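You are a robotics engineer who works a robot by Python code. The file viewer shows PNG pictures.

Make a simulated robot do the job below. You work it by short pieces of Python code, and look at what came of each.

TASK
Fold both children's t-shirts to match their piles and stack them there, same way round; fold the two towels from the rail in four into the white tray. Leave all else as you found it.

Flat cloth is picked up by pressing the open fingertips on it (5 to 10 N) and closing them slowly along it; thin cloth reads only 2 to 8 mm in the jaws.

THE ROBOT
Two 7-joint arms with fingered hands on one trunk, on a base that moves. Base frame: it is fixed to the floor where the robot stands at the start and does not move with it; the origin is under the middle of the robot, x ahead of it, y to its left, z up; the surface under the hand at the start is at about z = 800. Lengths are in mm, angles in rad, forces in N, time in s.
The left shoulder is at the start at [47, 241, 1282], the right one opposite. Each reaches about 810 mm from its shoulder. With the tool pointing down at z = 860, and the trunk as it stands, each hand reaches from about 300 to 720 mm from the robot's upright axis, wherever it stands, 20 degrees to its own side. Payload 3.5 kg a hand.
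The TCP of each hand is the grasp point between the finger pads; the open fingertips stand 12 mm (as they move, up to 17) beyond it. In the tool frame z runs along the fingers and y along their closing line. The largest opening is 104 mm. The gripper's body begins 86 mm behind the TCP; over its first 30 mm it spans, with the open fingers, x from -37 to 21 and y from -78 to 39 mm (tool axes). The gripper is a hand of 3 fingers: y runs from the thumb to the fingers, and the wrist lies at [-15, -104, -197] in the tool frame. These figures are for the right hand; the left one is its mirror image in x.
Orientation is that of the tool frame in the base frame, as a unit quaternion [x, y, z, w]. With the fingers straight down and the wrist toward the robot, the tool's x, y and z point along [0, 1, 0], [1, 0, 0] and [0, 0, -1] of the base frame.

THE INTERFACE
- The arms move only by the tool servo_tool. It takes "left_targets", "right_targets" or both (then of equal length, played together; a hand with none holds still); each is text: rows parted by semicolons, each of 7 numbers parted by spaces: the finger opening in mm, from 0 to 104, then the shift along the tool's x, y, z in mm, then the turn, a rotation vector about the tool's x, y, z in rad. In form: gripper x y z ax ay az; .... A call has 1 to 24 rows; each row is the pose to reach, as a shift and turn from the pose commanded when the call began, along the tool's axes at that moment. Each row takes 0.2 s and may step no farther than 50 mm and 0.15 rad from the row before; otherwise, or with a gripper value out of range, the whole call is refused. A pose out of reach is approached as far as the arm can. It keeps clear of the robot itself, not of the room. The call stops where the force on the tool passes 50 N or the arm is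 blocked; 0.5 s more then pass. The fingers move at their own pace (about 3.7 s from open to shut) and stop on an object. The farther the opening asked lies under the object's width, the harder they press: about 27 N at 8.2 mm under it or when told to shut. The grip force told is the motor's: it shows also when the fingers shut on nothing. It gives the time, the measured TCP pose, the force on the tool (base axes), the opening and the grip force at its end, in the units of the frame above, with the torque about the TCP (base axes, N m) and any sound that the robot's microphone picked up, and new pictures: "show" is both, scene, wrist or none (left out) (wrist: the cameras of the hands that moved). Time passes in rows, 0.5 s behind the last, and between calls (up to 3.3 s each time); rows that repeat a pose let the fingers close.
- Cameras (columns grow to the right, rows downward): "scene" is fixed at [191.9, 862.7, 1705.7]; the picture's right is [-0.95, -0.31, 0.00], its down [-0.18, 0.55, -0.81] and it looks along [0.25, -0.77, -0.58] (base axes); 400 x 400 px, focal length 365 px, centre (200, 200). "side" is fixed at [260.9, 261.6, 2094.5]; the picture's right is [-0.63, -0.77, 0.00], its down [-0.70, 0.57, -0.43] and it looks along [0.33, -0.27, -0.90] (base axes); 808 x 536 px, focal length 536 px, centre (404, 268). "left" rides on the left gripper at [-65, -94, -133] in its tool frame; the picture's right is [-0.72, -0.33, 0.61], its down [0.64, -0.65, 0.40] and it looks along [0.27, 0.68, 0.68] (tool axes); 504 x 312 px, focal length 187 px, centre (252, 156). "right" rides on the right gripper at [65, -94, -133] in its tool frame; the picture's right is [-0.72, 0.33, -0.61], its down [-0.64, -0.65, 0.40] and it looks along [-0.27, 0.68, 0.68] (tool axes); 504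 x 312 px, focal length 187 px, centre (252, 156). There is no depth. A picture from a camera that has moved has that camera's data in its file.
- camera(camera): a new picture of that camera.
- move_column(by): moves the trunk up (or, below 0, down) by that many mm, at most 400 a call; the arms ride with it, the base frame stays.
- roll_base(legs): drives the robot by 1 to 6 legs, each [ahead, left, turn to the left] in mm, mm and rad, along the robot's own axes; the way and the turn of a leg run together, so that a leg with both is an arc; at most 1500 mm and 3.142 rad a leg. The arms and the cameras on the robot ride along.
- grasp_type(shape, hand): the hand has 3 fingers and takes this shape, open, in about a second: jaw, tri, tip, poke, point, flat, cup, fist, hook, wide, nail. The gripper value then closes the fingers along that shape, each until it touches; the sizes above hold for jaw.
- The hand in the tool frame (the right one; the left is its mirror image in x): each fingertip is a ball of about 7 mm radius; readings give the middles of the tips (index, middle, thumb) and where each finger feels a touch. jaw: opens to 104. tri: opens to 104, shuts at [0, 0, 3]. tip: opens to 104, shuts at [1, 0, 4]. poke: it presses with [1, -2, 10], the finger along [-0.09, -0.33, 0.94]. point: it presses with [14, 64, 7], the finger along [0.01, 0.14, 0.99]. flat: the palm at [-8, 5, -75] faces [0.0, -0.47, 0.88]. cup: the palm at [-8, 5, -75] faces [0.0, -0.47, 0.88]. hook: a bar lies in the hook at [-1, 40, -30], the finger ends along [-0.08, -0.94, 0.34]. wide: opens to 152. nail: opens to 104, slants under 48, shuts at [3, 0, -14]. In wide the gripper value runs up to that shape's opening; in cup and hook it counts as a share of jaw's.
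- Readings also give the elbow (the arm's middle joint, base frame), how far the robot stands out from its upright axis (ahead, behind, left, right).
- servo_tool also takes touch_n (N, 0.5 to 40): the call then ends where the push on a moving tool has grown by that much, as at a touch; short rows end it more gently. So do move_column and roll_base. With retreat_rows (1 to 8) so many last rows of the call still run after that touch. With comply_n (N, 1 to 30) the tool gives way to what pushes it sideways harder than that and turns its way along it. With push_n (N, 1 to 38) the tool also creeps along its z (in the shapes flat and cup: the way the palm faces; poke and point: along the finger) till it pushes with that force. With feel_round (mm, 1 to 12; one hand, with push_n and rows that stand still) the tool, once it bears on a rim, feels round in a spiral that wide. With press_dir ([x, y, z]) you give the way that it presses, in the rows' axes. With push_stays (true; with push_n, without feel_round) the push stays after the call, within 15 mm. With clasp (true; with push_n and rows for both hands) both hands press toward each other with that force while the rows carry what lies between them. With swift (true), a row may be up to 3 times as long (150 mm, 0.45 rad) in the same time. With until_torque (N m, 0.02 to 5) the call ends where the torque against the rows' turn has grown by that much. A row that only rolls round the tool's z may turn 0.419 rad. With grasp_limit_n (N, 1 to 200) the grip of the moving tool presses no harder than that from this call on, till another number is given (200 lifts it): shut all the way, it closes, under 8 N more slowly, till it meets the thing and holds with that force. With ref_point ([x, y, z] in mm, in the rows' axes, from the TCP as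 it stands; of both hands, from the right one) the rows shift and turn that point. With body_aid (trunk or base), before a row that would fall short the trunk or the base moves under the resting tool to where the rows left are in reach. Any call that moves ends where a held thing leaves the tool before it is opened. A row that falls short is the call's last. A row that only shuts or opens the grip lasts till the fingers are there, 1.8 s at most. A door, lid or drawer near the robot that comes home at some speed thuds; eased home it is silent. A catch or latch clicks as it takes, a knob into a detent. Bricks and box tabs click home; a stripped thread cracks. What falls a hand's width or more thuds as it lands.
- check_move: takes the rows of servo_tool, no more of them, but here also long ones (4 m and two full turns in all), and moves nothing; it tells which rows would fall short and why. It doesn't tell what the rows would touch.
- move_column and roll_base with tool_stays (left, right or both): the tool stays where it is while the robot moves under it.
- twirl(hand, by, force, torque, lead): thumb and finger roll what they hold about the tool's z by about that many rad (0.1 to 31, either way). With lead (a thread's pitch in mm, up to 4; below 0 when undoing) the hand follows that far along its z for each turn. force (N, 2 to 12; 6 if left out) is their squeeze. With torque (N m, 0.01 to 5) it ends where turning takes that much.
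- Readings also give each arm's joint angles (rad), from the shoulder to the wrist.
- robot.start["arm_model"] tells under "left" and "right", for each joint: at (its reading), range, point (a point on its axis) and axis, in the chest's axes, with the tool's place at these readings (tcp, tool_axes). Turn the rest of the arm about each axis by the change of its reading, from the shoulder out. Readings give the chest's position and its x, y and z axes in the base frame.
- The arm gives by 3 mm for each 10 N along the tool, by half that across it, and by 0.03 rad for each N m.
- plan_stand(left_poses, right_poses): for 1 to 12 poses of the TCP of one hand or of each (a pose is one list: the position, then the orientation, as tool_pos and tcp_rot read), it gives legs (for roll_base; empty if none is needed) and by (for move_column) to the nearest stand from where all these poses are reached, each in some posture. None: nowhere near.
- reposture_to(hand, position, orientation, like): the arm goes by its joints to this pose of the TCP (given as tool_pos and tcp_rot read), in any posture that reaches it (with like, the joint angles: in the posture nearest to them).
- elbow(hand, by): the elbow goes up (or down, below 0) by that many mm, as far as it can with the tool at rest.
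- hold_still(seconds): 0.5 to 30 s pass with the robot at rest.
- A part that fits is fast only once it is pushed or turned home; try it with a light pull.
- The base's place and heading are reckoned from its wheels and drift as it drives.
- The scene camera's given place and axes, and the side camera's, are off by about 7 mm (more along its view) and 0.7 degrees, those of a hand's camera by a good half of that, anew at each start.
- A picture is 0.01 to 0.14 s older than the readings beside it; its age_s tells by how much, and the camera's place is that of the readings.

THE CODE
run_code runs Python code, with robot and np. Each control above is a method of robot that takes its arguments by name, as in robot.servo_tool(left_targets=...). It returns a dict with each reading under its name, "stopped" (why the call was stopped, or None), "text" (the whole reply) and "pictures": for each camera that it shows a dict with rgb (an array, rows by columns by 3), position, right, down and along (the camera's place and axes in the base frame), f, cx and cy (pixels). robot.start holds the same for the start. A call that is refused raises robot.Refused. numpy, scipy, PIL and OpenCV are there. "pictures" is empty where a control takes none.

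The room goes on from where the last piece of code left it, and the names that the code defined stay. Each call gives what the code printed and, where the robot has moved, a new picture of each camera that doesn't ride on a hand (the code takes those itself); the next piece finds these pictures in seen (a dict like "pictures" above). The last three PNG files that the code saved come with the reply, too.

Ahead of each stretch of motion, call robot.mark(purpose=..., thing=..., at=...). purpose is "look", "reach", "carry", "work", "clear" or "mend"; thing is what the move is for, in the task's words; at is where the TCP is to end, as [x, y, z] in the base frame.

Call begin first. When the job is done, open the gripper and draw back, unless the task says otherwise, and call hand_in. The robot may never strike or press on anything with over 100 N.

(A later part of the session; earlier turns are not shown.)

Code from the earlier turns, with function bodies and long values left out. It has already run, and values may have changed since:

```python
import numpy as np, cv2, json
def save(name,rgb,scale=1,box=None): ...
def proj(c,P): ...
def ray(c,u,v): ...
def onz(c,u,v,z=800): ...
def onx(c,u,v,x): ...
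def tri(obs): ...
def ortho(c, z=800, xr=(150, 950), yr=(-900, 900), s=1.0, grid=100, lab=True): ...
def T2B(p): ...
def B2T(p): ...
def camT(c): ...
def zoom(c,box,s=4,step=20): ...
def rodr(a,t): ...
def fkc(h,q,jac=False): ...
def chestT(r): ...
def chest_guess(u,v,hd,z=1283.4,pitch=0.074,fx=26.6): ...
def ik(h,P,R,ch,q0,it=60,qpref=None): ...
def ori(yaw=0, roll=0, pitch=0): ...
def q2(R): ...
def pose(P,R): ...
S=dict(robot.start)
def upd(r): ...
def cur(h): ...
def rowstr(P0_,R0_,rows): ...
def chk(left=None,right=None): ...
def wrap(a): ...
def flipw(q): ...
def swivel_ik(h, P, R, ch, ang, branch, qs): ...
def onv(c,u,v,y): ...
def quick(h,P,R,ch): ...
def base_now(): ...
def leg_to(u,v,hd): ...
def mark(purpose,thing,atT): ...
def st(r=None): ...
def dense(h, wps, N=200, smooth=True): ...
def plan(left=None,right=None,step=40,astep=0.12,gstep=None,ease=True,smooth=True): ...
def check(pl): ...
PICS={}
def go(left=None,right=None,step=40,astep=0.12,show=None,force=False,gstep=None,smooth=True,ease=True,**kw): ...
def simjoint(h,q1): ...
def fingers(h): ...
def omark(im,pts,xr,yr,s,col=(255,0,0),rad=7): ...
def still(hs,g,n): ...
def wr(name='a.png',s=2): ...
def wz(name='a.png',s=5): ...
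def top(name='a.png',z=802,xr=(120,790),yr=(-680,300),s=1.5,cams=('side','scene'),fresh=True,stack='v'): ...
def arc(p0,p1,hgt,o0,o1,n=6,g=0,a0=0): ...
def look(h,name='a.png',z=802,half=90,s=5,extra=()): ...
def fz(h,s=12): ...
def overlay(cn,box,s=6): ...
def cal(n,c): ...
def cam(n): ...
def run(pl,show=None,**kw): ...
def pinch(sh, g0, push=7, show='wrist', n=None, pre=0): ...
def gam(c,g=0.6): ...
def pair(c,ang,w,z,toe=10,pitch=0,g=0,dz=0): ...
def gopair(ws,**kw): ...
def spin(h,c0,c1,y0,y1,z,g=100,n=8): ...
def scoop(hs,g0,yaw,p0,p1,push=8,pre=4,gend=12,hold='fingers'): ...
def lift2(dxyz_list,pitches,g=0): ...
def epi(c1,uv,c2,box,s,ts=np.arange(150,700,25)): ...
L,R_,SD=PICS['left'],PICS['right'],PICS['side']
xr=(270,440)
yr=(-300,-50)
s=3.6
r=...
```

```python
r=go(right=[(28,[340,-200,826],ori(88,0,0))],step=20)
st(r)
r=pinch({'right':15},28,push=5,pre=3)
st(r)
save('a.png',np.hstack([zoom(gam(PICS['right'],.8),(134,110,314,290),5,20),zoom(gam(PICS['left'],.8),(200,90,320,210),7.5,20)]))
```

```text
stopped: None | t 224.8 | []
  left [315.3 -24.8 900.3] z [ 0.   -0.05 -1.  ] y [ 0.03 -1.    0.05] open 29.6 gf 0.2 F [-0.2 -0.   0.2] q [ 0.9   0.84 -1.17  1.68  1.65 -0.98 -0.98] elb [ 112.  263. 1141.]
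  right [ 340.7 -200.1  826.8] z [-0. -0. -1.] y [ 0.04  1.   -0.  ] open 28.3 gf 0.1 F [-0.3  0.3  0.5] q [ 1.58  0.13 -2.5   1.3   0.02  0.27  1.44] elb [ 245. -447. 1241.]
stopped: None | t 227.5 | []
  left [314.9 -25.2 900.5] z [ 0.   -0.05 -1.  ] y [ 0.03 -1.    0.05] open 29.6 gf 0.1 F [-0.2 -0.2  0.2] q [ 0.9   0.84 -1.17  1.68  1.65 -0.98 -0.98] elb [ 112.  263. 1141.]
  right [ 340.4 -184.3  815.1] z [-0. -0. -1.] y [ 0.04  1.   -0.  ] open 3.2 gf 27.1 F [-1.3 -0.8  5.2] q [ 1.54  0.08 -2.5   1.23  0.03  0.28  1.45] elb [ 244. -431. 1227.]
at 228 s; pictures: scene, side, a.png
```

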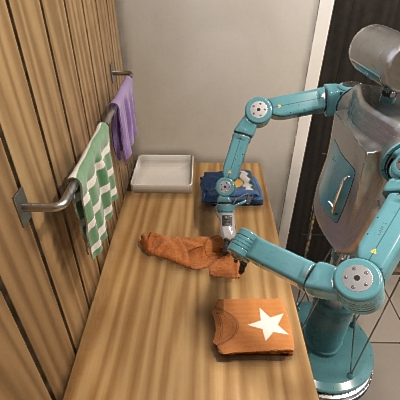

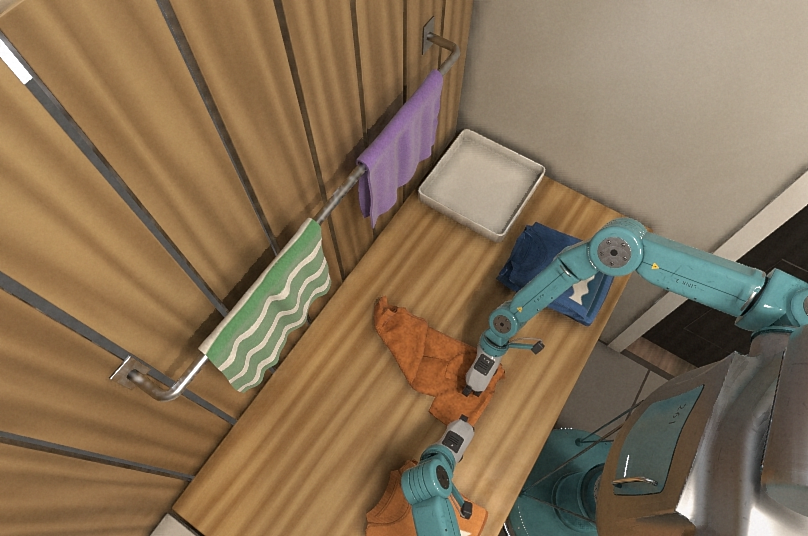

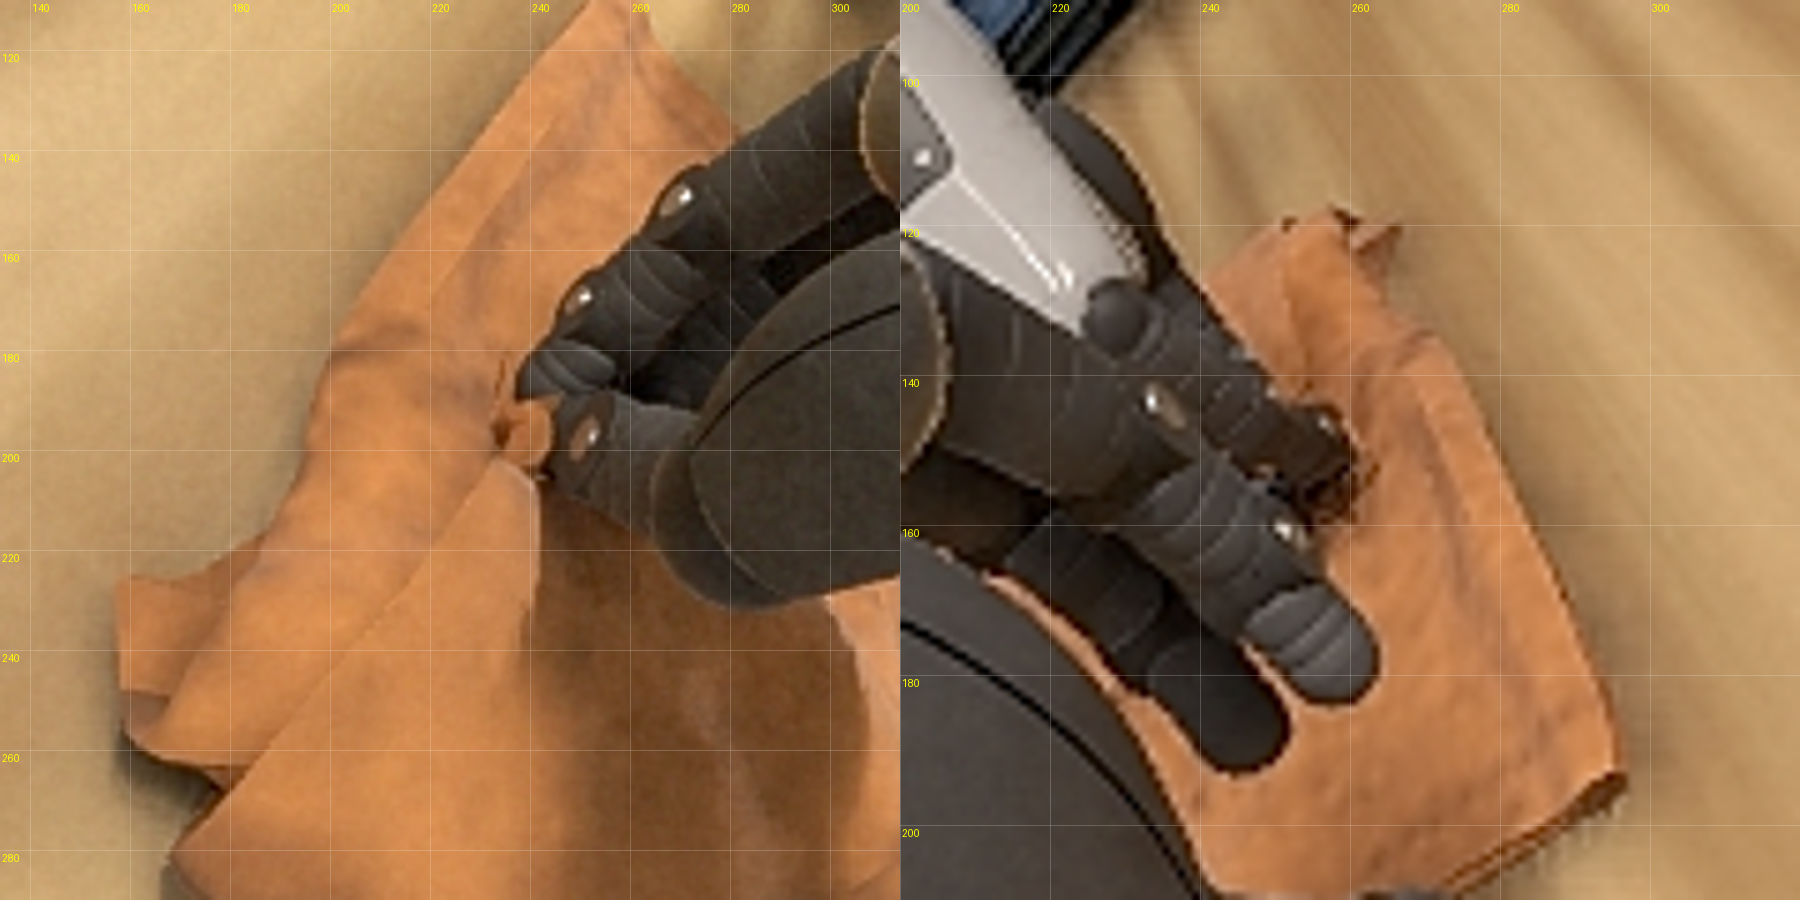

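```python
mark('reach','orange t-shirt',[317,-93,816])
r=go(left=[(28,[316,-45,880],ori(-90,0,2)),(28,[317,-92,836],ori(-92,0,0))],right=[(0,[339,-212,866],ori(88,0,0)),(0,[335,-280,900],ori(85,0,0))],step=25,show='wrist')
st(r)
save('a.png',np.hstack([zoom(gam(PICS['left'],.8),(190,110,370,290),5,20),look('left',z=805)]))
save('b.png',gam(PICS['right'],.8)['rgb'],2.4)
```

```text
stopped: None | t 229.7 | []
  left [317.5 -91.5 836. ] z [ 0. -0. -1.] y [-0.03 -1.    0.  ] open 29.6 gf 0.1 F [ 0.1 -0.1  0.1] q [ 0.9   0.59 -1.29  1.48  1.51 -0.92 -0.97] elb [ 143.  201. 1108.]
  right [ 335.  -280.9  897.9] z [ 0.  0. -1.] y [0.09 1.   0.  ] open 1.6 gf 27.6 F [-0.1  0.4 -0.5] q [ 1.81  0.41 -2.53  1.64 -0.12  0.26  1.54] elb [ 229. -530. 1308.]
at 230 s; pictures: scene, side, a.png, b.png
```

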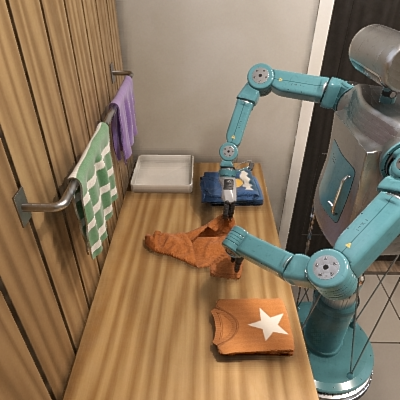

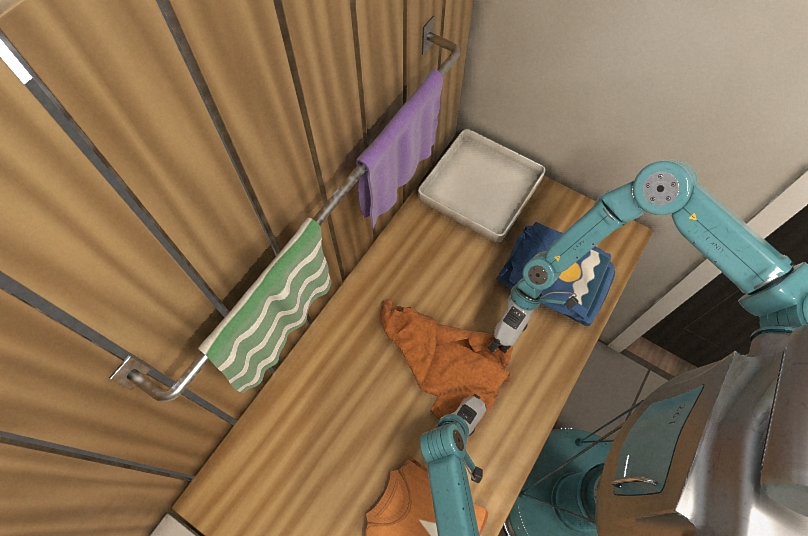

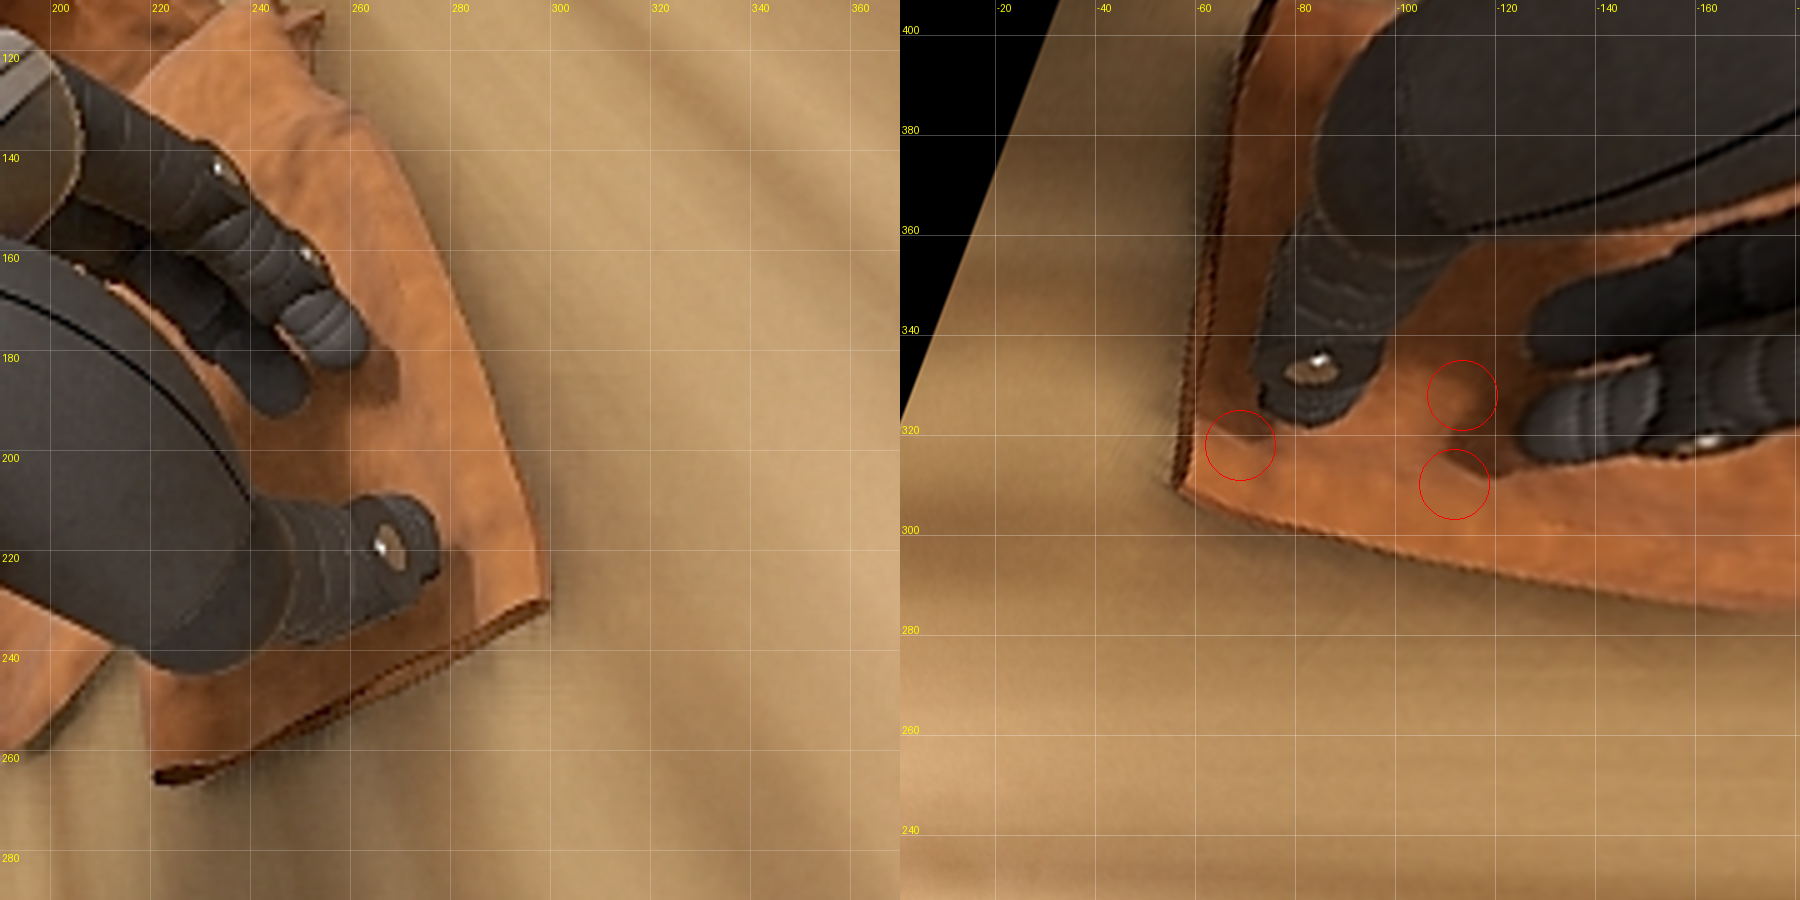

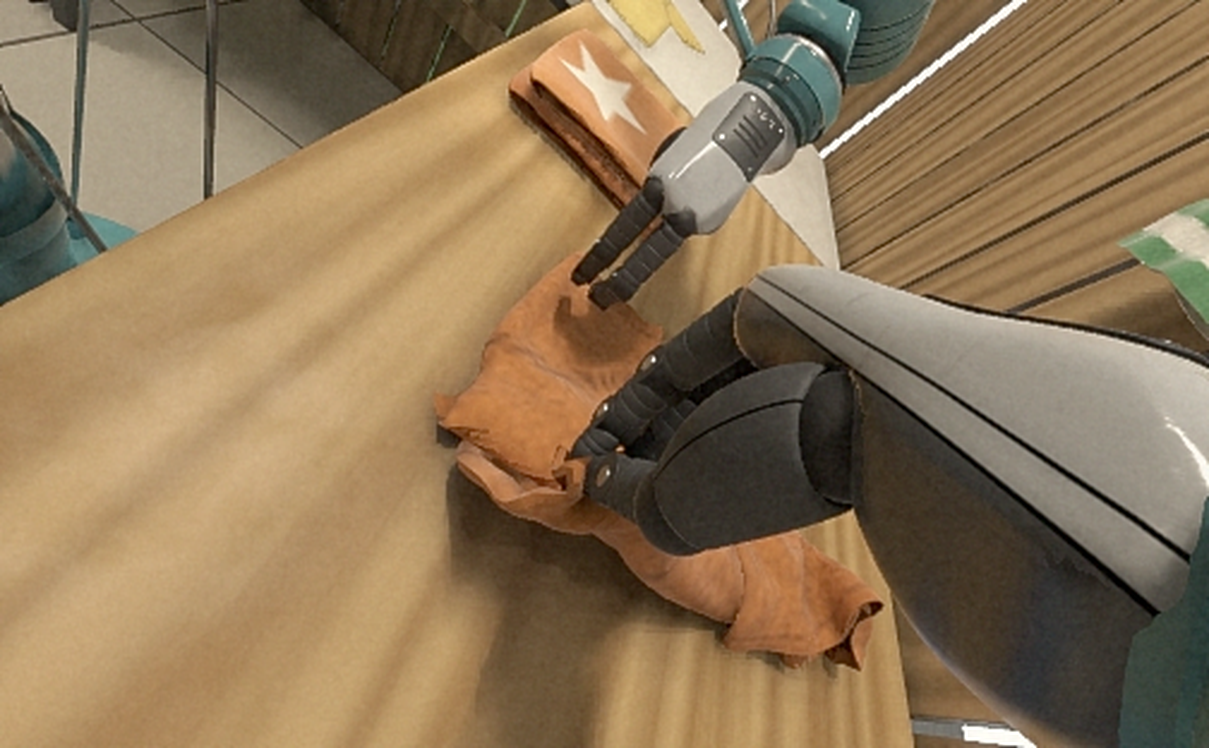

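```python
r=go(left=[(28,[320,-85,819],ori(-92,0,0))],step=15)
r=pinch({'left':15},28,push=7,pre=3)
st(r)
save('a.png',zoom(gam(PICS['left'],.8),(190,110,370,290),5,20))
# reach scan for the hang and the lay-down
ch=chestT(S);print(ch[0])
for h,sg in(('left',1),('right',-1)):
    q=S[h+'_joint angles']
    for P,o in (([340,205,1000],(80,0,0)),([400,205,1200],(70,0,10)),([480,205,1260],(60,0,20)),([590,205,1240],(50,0,25)),([600,205,1200],(50,0,25)),([450,205,1060],(65,0,15)),([300,205,920],(85,0,5)),([200,205,840],(95,0,0))):
        P=[P[0],-195+sg*P[1],P[2]];o=(-sg*o[0],o[1],o[2])
        q,e,a,pts=ik(h,P,ori(*o),ch,q);print(h,P,o,q.round(2),round(e,1),round(a,3),'elb',pts[3].round())
```

```text
stopped: None | t 233.9 | []
  left [ 319.4 -101.   812. ] z [-0.01 -0.   -1.  ] y [-0.03 -1.    0.01] open 6.0 gf 27.3 F [-1.5  0.2  6.6] q [ 0.87  0.53 -1.29  1.37  1.52 -0.91 -1.04] elb [ 144.  184. 1096.]
  right [ 334.6 -280.6  898.1] z [ 0.  0. -1.] y [0.09 1.   0.  ] open 1.6 gf 26.9 F [-0.2  0.7 -0.4] q [ 1.81  0.41 -2.53  1.64 -0.12  0.26  1.54] elb [ 229. -530. 1308.]
[ -76.04 -185.48 1284.5 ]
left [340, 10, 1000] (-80, 0, 0) [ 1.06  0.94 -1.08  1.79  1.66 -1.14 -0.72] 0.0 0.0 elb [ 114.  285. 1186.]
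left [400, 10, 1200] (-70, 0, 10) [ 1.42  0.87 -0.92  1.61  1.85 -1.33 -0.52] 0.0 0.0 elb [ 152.  272. 1252.]
left [480, 10, 1260] (-60, 0, 20) [ 1.5   0.72 -0.84  1.31  1.77 -1.28 -0.52] 0.0 0.0 elb [ 183.  239. 1267.]
left [590, 10, 1240] (-50, 0, 25) [ 1.55  0.43 -0.76  0.74  1.62 -1.16 -0.75] 0.0 0.0 elb [ 225.  165. 1277.]
left [600, 10, 1200] (-50, 0, 25) [ 1.48  0.39 -0.69  0.68  1.57 -1.14 -0.84] 0.0 0.0 elb [ 228.  155. 1259.]
left [450, 10, 1060] (-65, 0, 15) [ 0.99  0.73 -0.7   1.46  1.62 -1.17 -0.74] 0.0 0.0 elb [ 143.  244. 1156.]
left [300, 10, 920] (-85, 0, 5) [ 0.63  0.9  -0.8   1.78  1.59 -1.12 -0.98] 0.0 0.0 elb [  67.  279. 1121.]
left [200, 10, 840] (-95, 0, 0) [ 0.42  0.97 -0.92  1.93  1.43 -0.99 -1.08] 0.0 0.0 elb [  22.  291. 1111.]
right [340, -400, 1000] (80, 0, 0) [ 1.73  1.02 -1.97  1.79 -1.07  0.77  2.22] 0.0 0.0 elb [ 127. -668. 1287.]
right [400, -400, 1200] (70, 0, 10) [ 1.93  1.01 -1.67  1.6  -0.9   1.06  2.42] 0.0 0.0 elb [ 124. -665. 1332.]
right [480, -400, 1260] (60, 0, 20) [ 1.94  0.88 -1.62  1.29 -0.82  0.99  2.4 ] 0.0 0.0 elb [ 153. -638. 1344.]
right [590, -400, 1240] (50, 0, 25) [ 1.8   0.57 -1.53  0.73 -0.8   0.96  2.24] 0.0 0.0 elb [ 212. -563. 1325.]
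right [600, -400, 1200] (50, 0, 25) [ 1.71  0.54 -1.48  0.66 -0.8   0.94  2.16] 0.0 0.0 elb [ 219. -554. 1303.]
right [450, -400, 1060] (65, 0, 15) [ 1.51  0.95 -1.57  1.45 -0.93  0.79  2.18] 0.0 0.0 elb [ 144. -653. 1257.]
right [300, -400, 920] (85, 0, 5) [ 1.18  1.08 -1.55  1.77 -1.18  0.77  2.01] 0.0 0.0 elb [  95. -678. 1208.]
right [200, -400, 840] (95, 0, 0) [ 0.87  1.12 -1.51  1.92 -1.49  0.71  2.  ] 0.0 0.0 elb [  61. -684. 1174.]
at 235 s; pictures: scene, side, a.png
```

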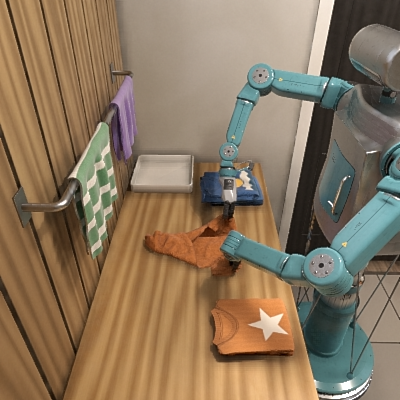

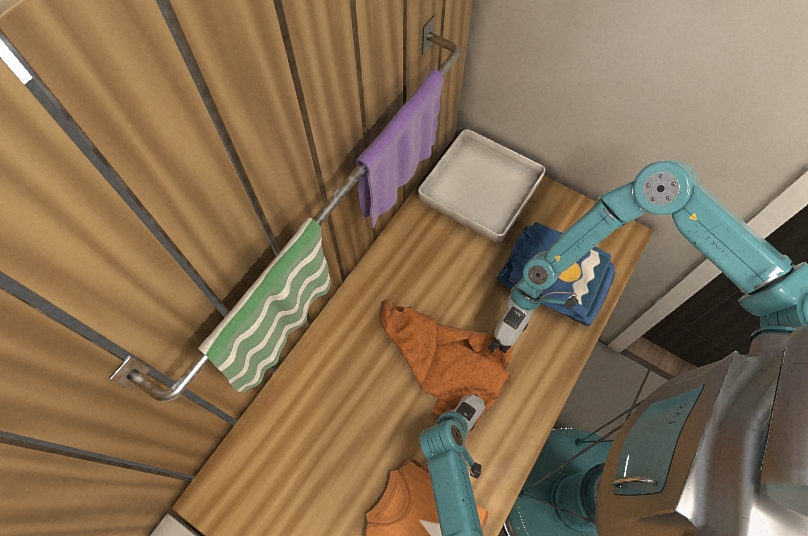

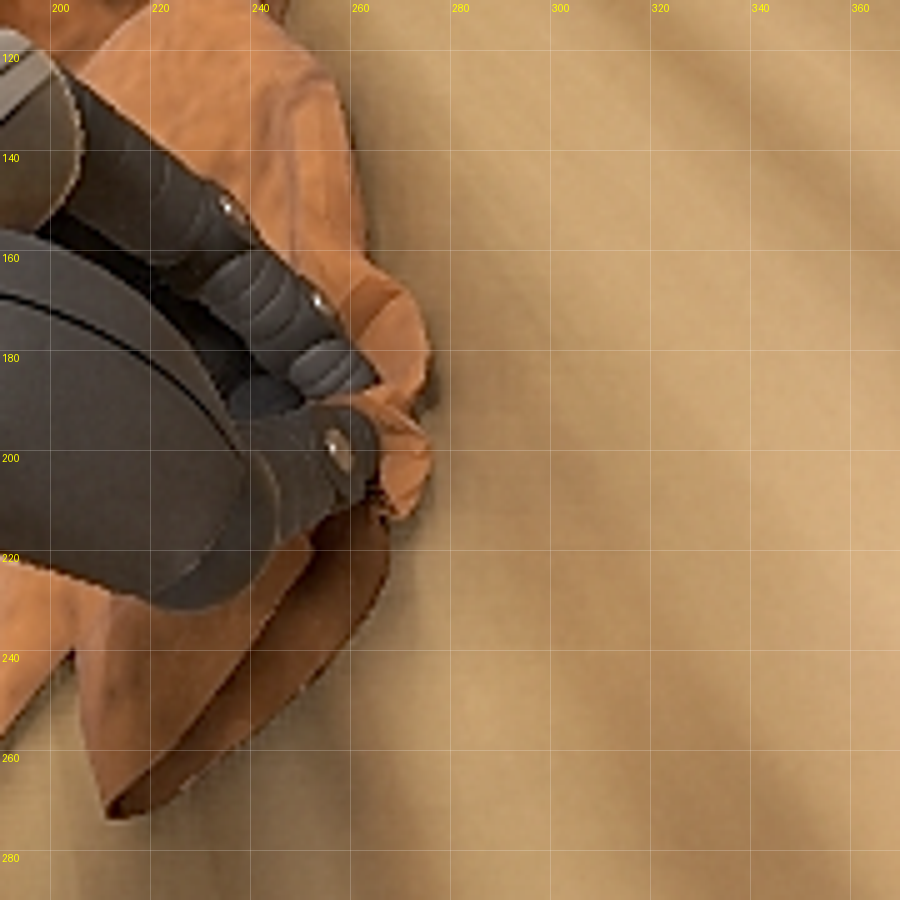

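```python
mark('work','orange t-shirt',[480,-5,1265])
r=go(left=[(0,[322,-85,860],ori(-88,0,0)),(0,[345,-30,935],ori(-70,0,4))],right=[(0,[340,-315,908],ori(66,0,2)),(0,[350,-355,935],ori(42,0,4))],step=30,astep=0.1)
st(r)
```

```text
stopped: None | t 237.9 | []
  left [344.4 -30.2 931.9] z [ 0.03 -0.06 -1.  ] y [ 0.34 -0.94  0.07] open 3.6 gf 27.3 F [-0.2 -0.9 -0.1] q [ 0.92  0.87 -1.14  1.78  1.45 -0.87 -0.54] elb [ 110.  270. 1151.]
  right [ 350.2 -355.1  934.1] z [ 0.05  0.05 -1.  ] y [0.74 0.67 0.07] open 1.4 gf 27.0 F [-0.3  0.6 -0.7] q [ 1.89  0.77 -2.49  1.99  0.31 -0.34  1.45] elb [ 175. -621. 1318.]
at 238 s; pictures: scene, side
```

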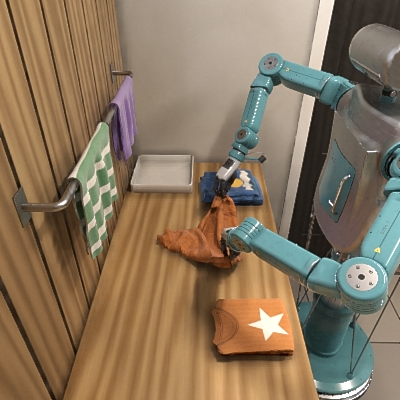

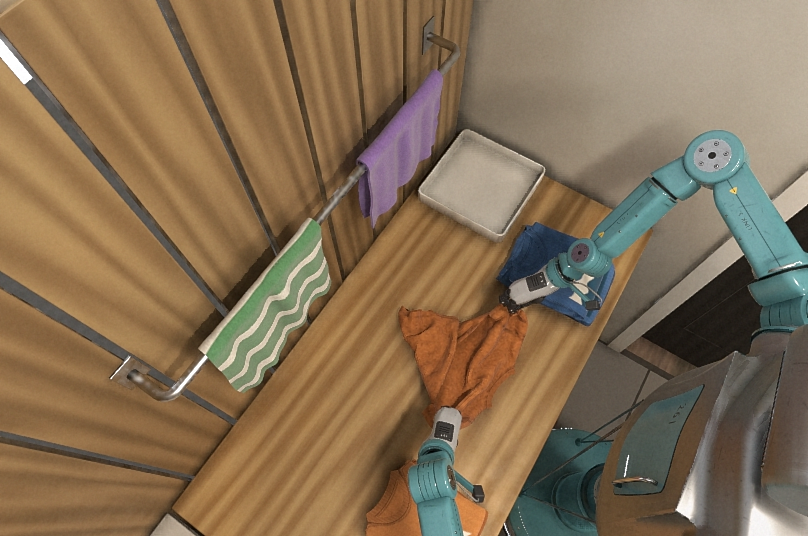

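```python
VC=-195
def sym(u,hw,z,yaw,pitch,g=0,vc=None):
    vc=VC if vc is None else vc
    return (g,[u,vc+hw,z],ori(-yaw,0,pitch)),(g,[u,vc-hw,z],ori(yaw,0,pitch))
r=gopair([sym(400,185,1080,45,12),sym(490,195,1270,48,22)],step=35,show='wrist')
st(r)
save('a.png',np.vstack([gam(PICS['left'],.8)['rgb'],gam(PICS['right'],.8)['rgb']]),2.2)
save('b.png',zoom(gam(cam('side'),.8),(300,140,600,440),3.4,20)); save('c.png',zoom(gam(cam('scene'),.8),(110,80,290,310),4.5,20))
```

```text
stopped: None | t 241.5 | []
  left [ 490.3   -1.6 1271. ] z [ 0.25 -0.28 -0.93] y [ 0.62 -0.69  0.38] open 2.1 gf 27.5 F [-0.2 -1.3 -0.6] q [ 1.48  0.74 -0.84  1.47  1.57 -1.16 -0.21] elb [ 178.  245. 1263.]
  right [ 489.2 -390.5 1270.6] z [ 0.25  0.28 -0.93] y [0.62 0.69 0.38] open 1.3 gf 27.2 F [-0.9  0.8 -0.2] q [ 2.13  0.91 -1.87  1.47  2.24 -0.72 -0.46] elb [ 135. -645. 1372.]
at 244 s; pictures: scene, side, a.png, b.png, c.png
```

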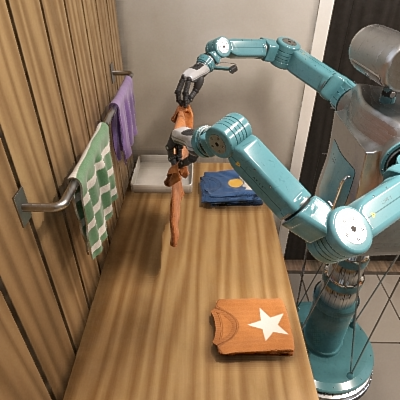

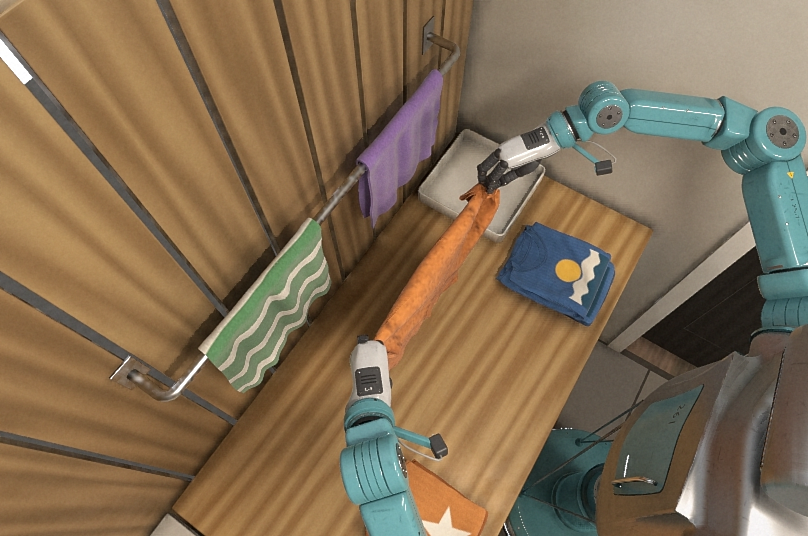

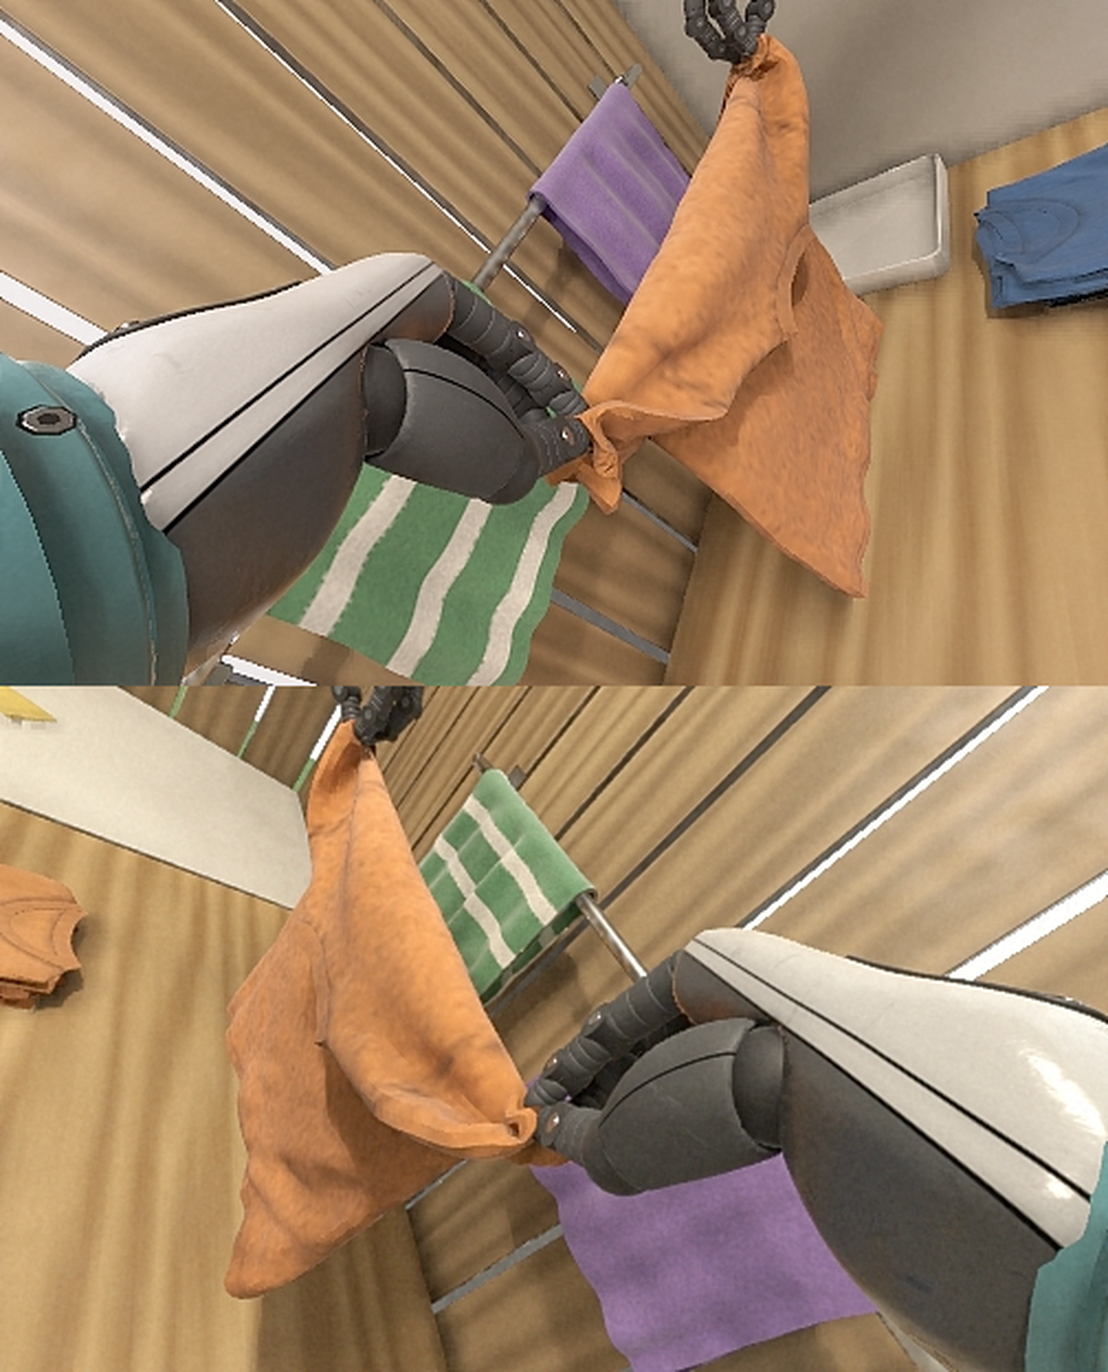

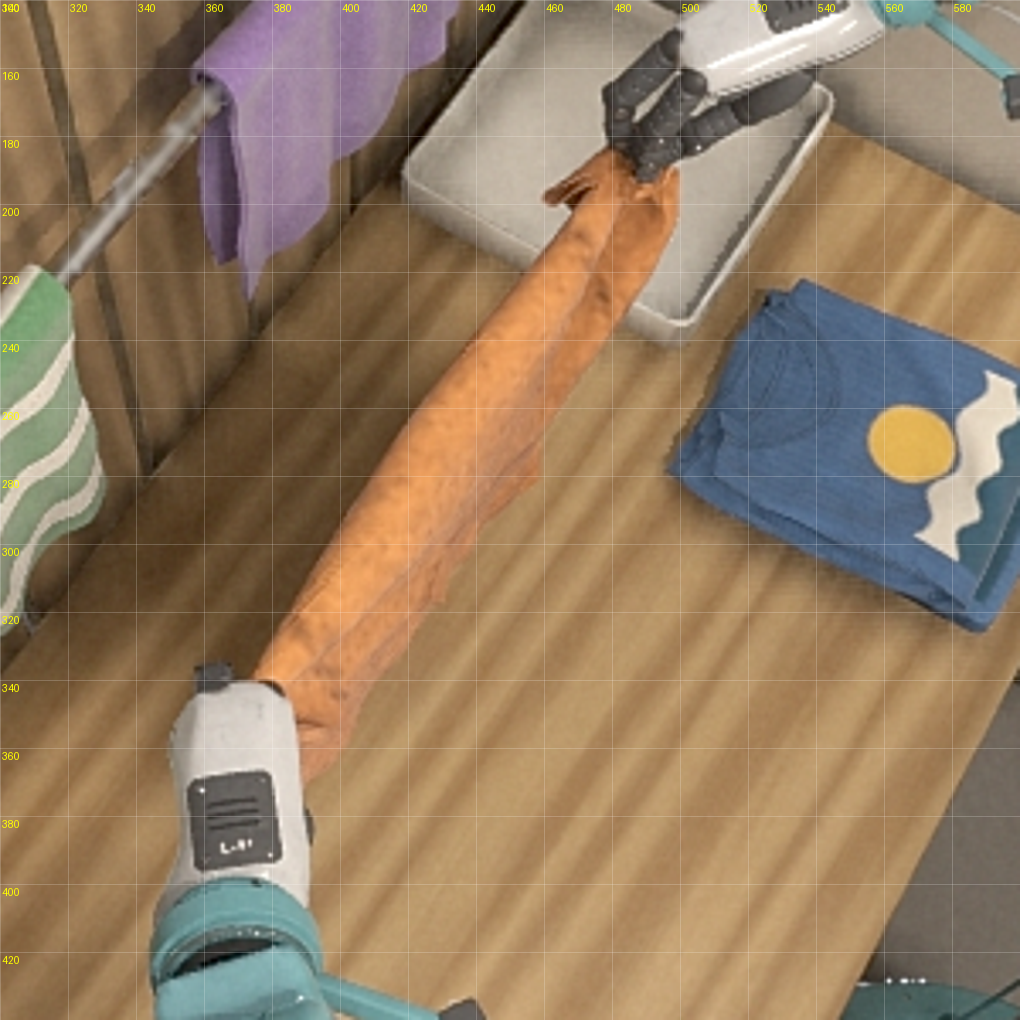

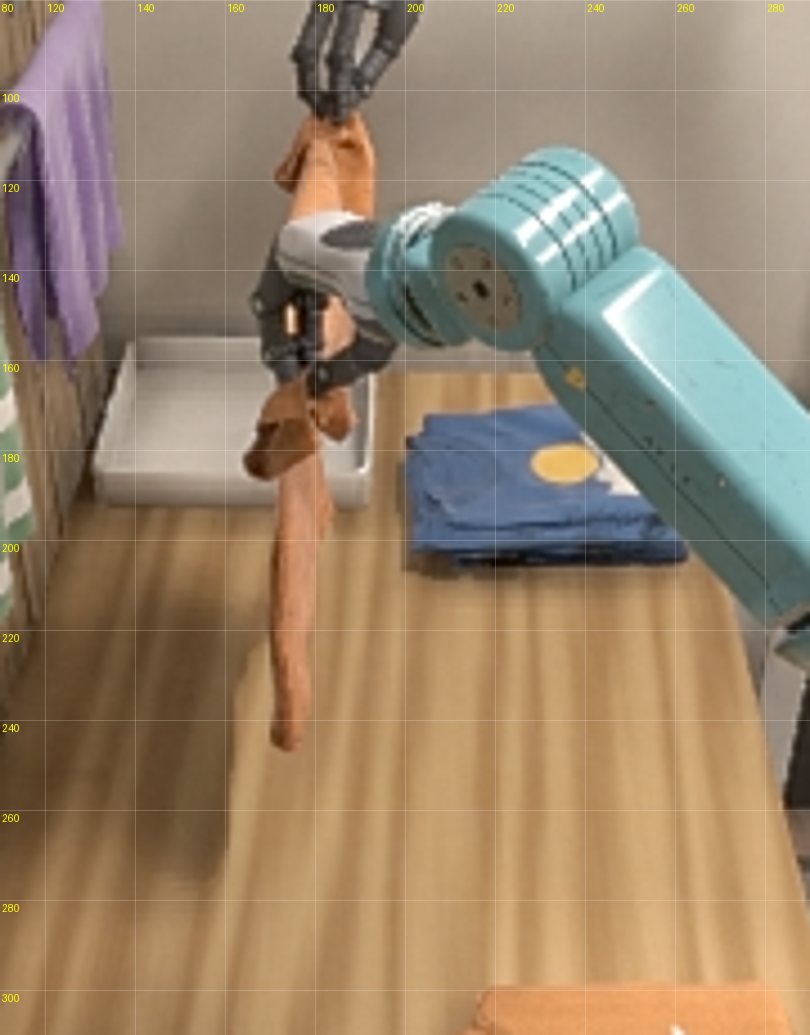

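```python
L,R_,SD,SC=PICS['left'],PICS['right'],PICS['side'],PICS['scene']
save('a.png',zoom(gam(L,.8),(240,0,420,290),4.4,20));save('b.png',zoom(gam(R_,.8),(84,0,264,290),4.4,20))
print('hem L',tri([(L,393,271),(R_,104,152),(SC,174,246)]))
print('hem R',tri([(L,401,146),(R_,104,276),(SD,458,281)]))
print('neck L',tri([(L,361,151),(R_,136,104)]),'neck R',tri([(L,368,102),(R_,146,162)]))
```

```text
hem L (array([508.3, -57.7, 942.8]), array([ 6.4,  8.2, 13.4]))
hem R (array([ 493.3, -342.9,  948.5]), array([6.7, 6.8, 0.5]))
neck L (array([ 469.5, -142.6, 1160.8]), array([0.2, 0.2])) neck R (array([ 473.6, -262.4, 1155.2]), array([3.3, 3.3]))
at 244 s; pictures: a.png, b.png
```

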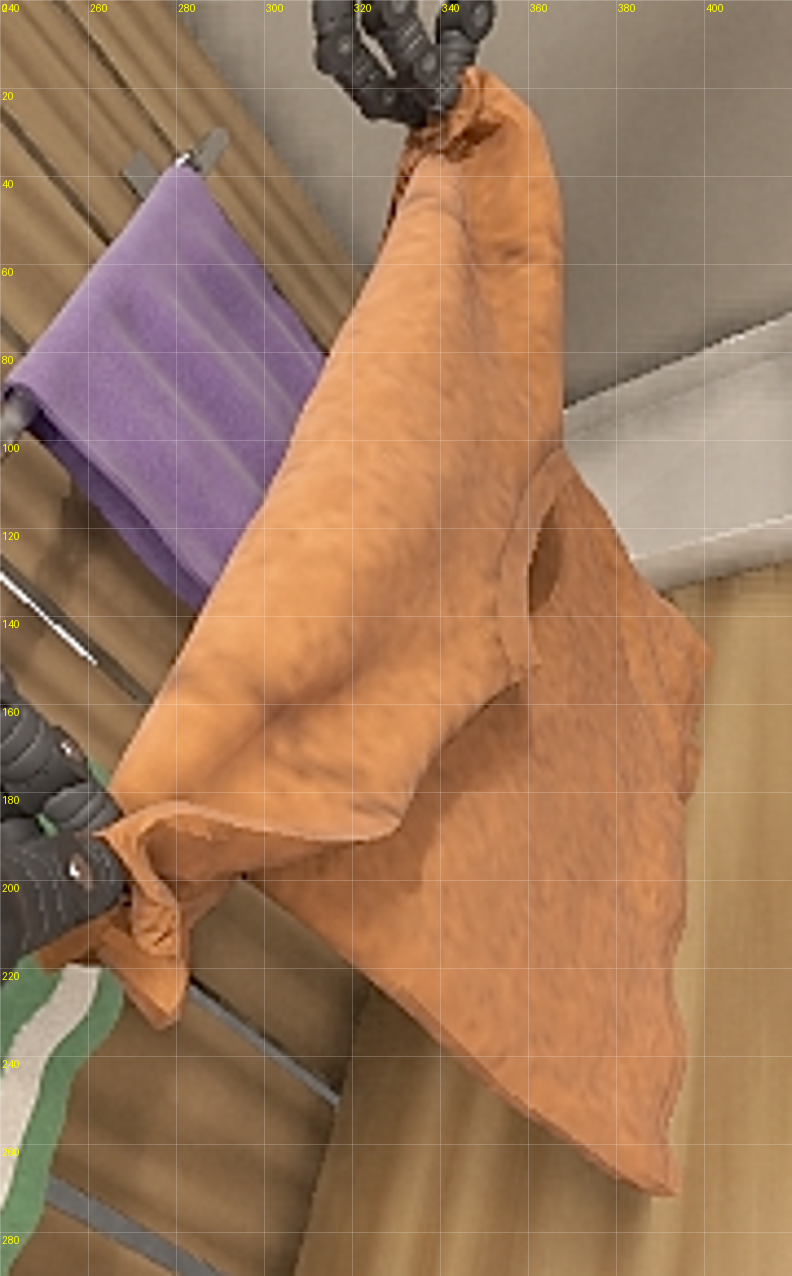

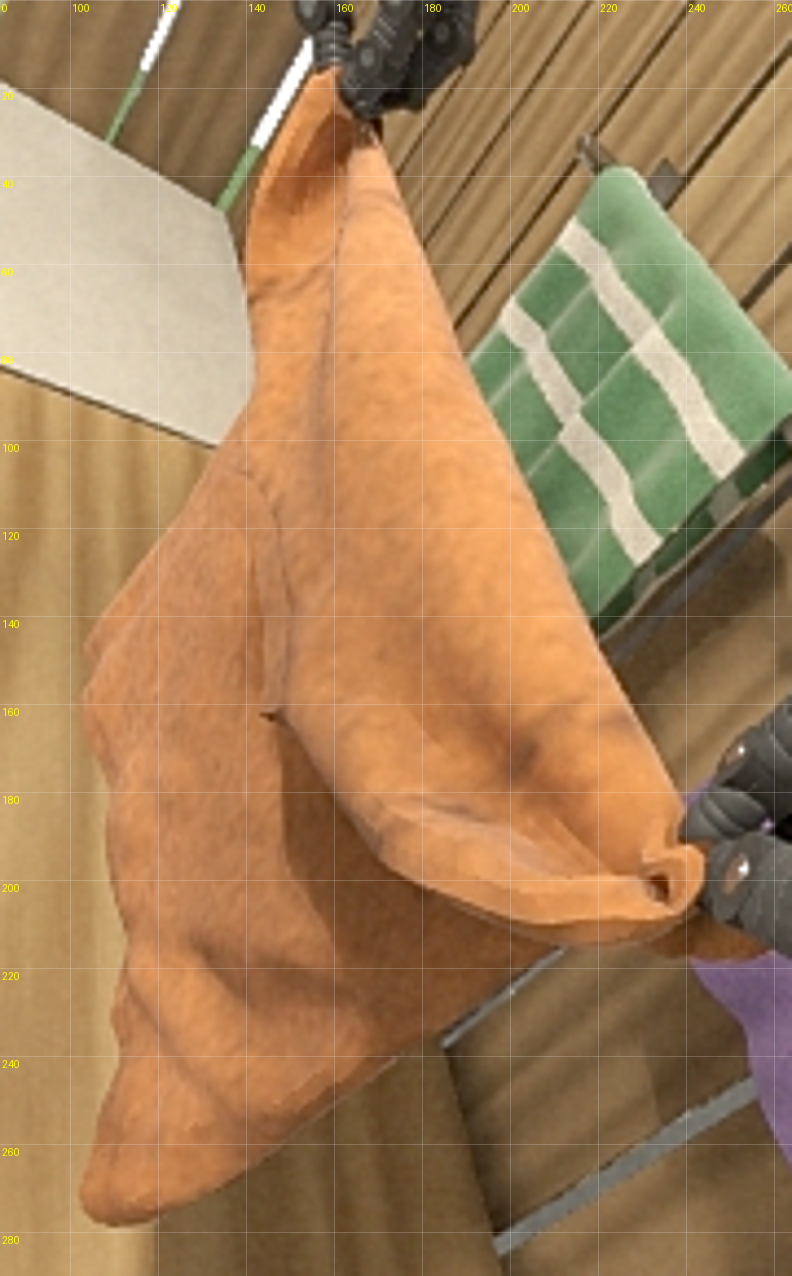

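```python
mark('work','orange t-shirt',[275,0,925])
ws=[sym(560,195,1215,48,24),sym(600,195,1150,48,26),sym(570,195,1100,50,24),sym(430,195,1005,66,14),sym(275,195,925,88,2)]
r=gopair(ws,step=32,show='wrist')
st(r)
save('a.png',np.vstack([gam(PICS['left'],.8)['rgb'],gam(PICS['right'],.8)['rgb']]),2.2)
save('b.png',zoom(gam(cam('side'),.8),(320,220,620,500),3.4,20))
```

```text
stopped: None | t 248.4 | []
  left [273.4   0.6 925.4] z [-0.   -0.04 -1.  ] y [ 0.04 -1.    0.04] open 0.4 gf 26.9 F [ 0.5 -0.8 -0.2] q [ 0.76  0.98 -1.    1.91  1.59 -1.05 -0.89] elb [  73.  293. 1146.]
  right [ 276.1 -390.7  924.6] z [ 0.    0.04 -1.  ] y [0.04 1.   0.04] open 1.2 gf 27.2 F [-0.   0.3 -0.3] q [ 1.47  1.08 -1.92  1.89  1.98 -0.67 -1.08] elb [ 110. -678. 1244.]
at 250 s; pictures: scene, side, a.png, b.png
```

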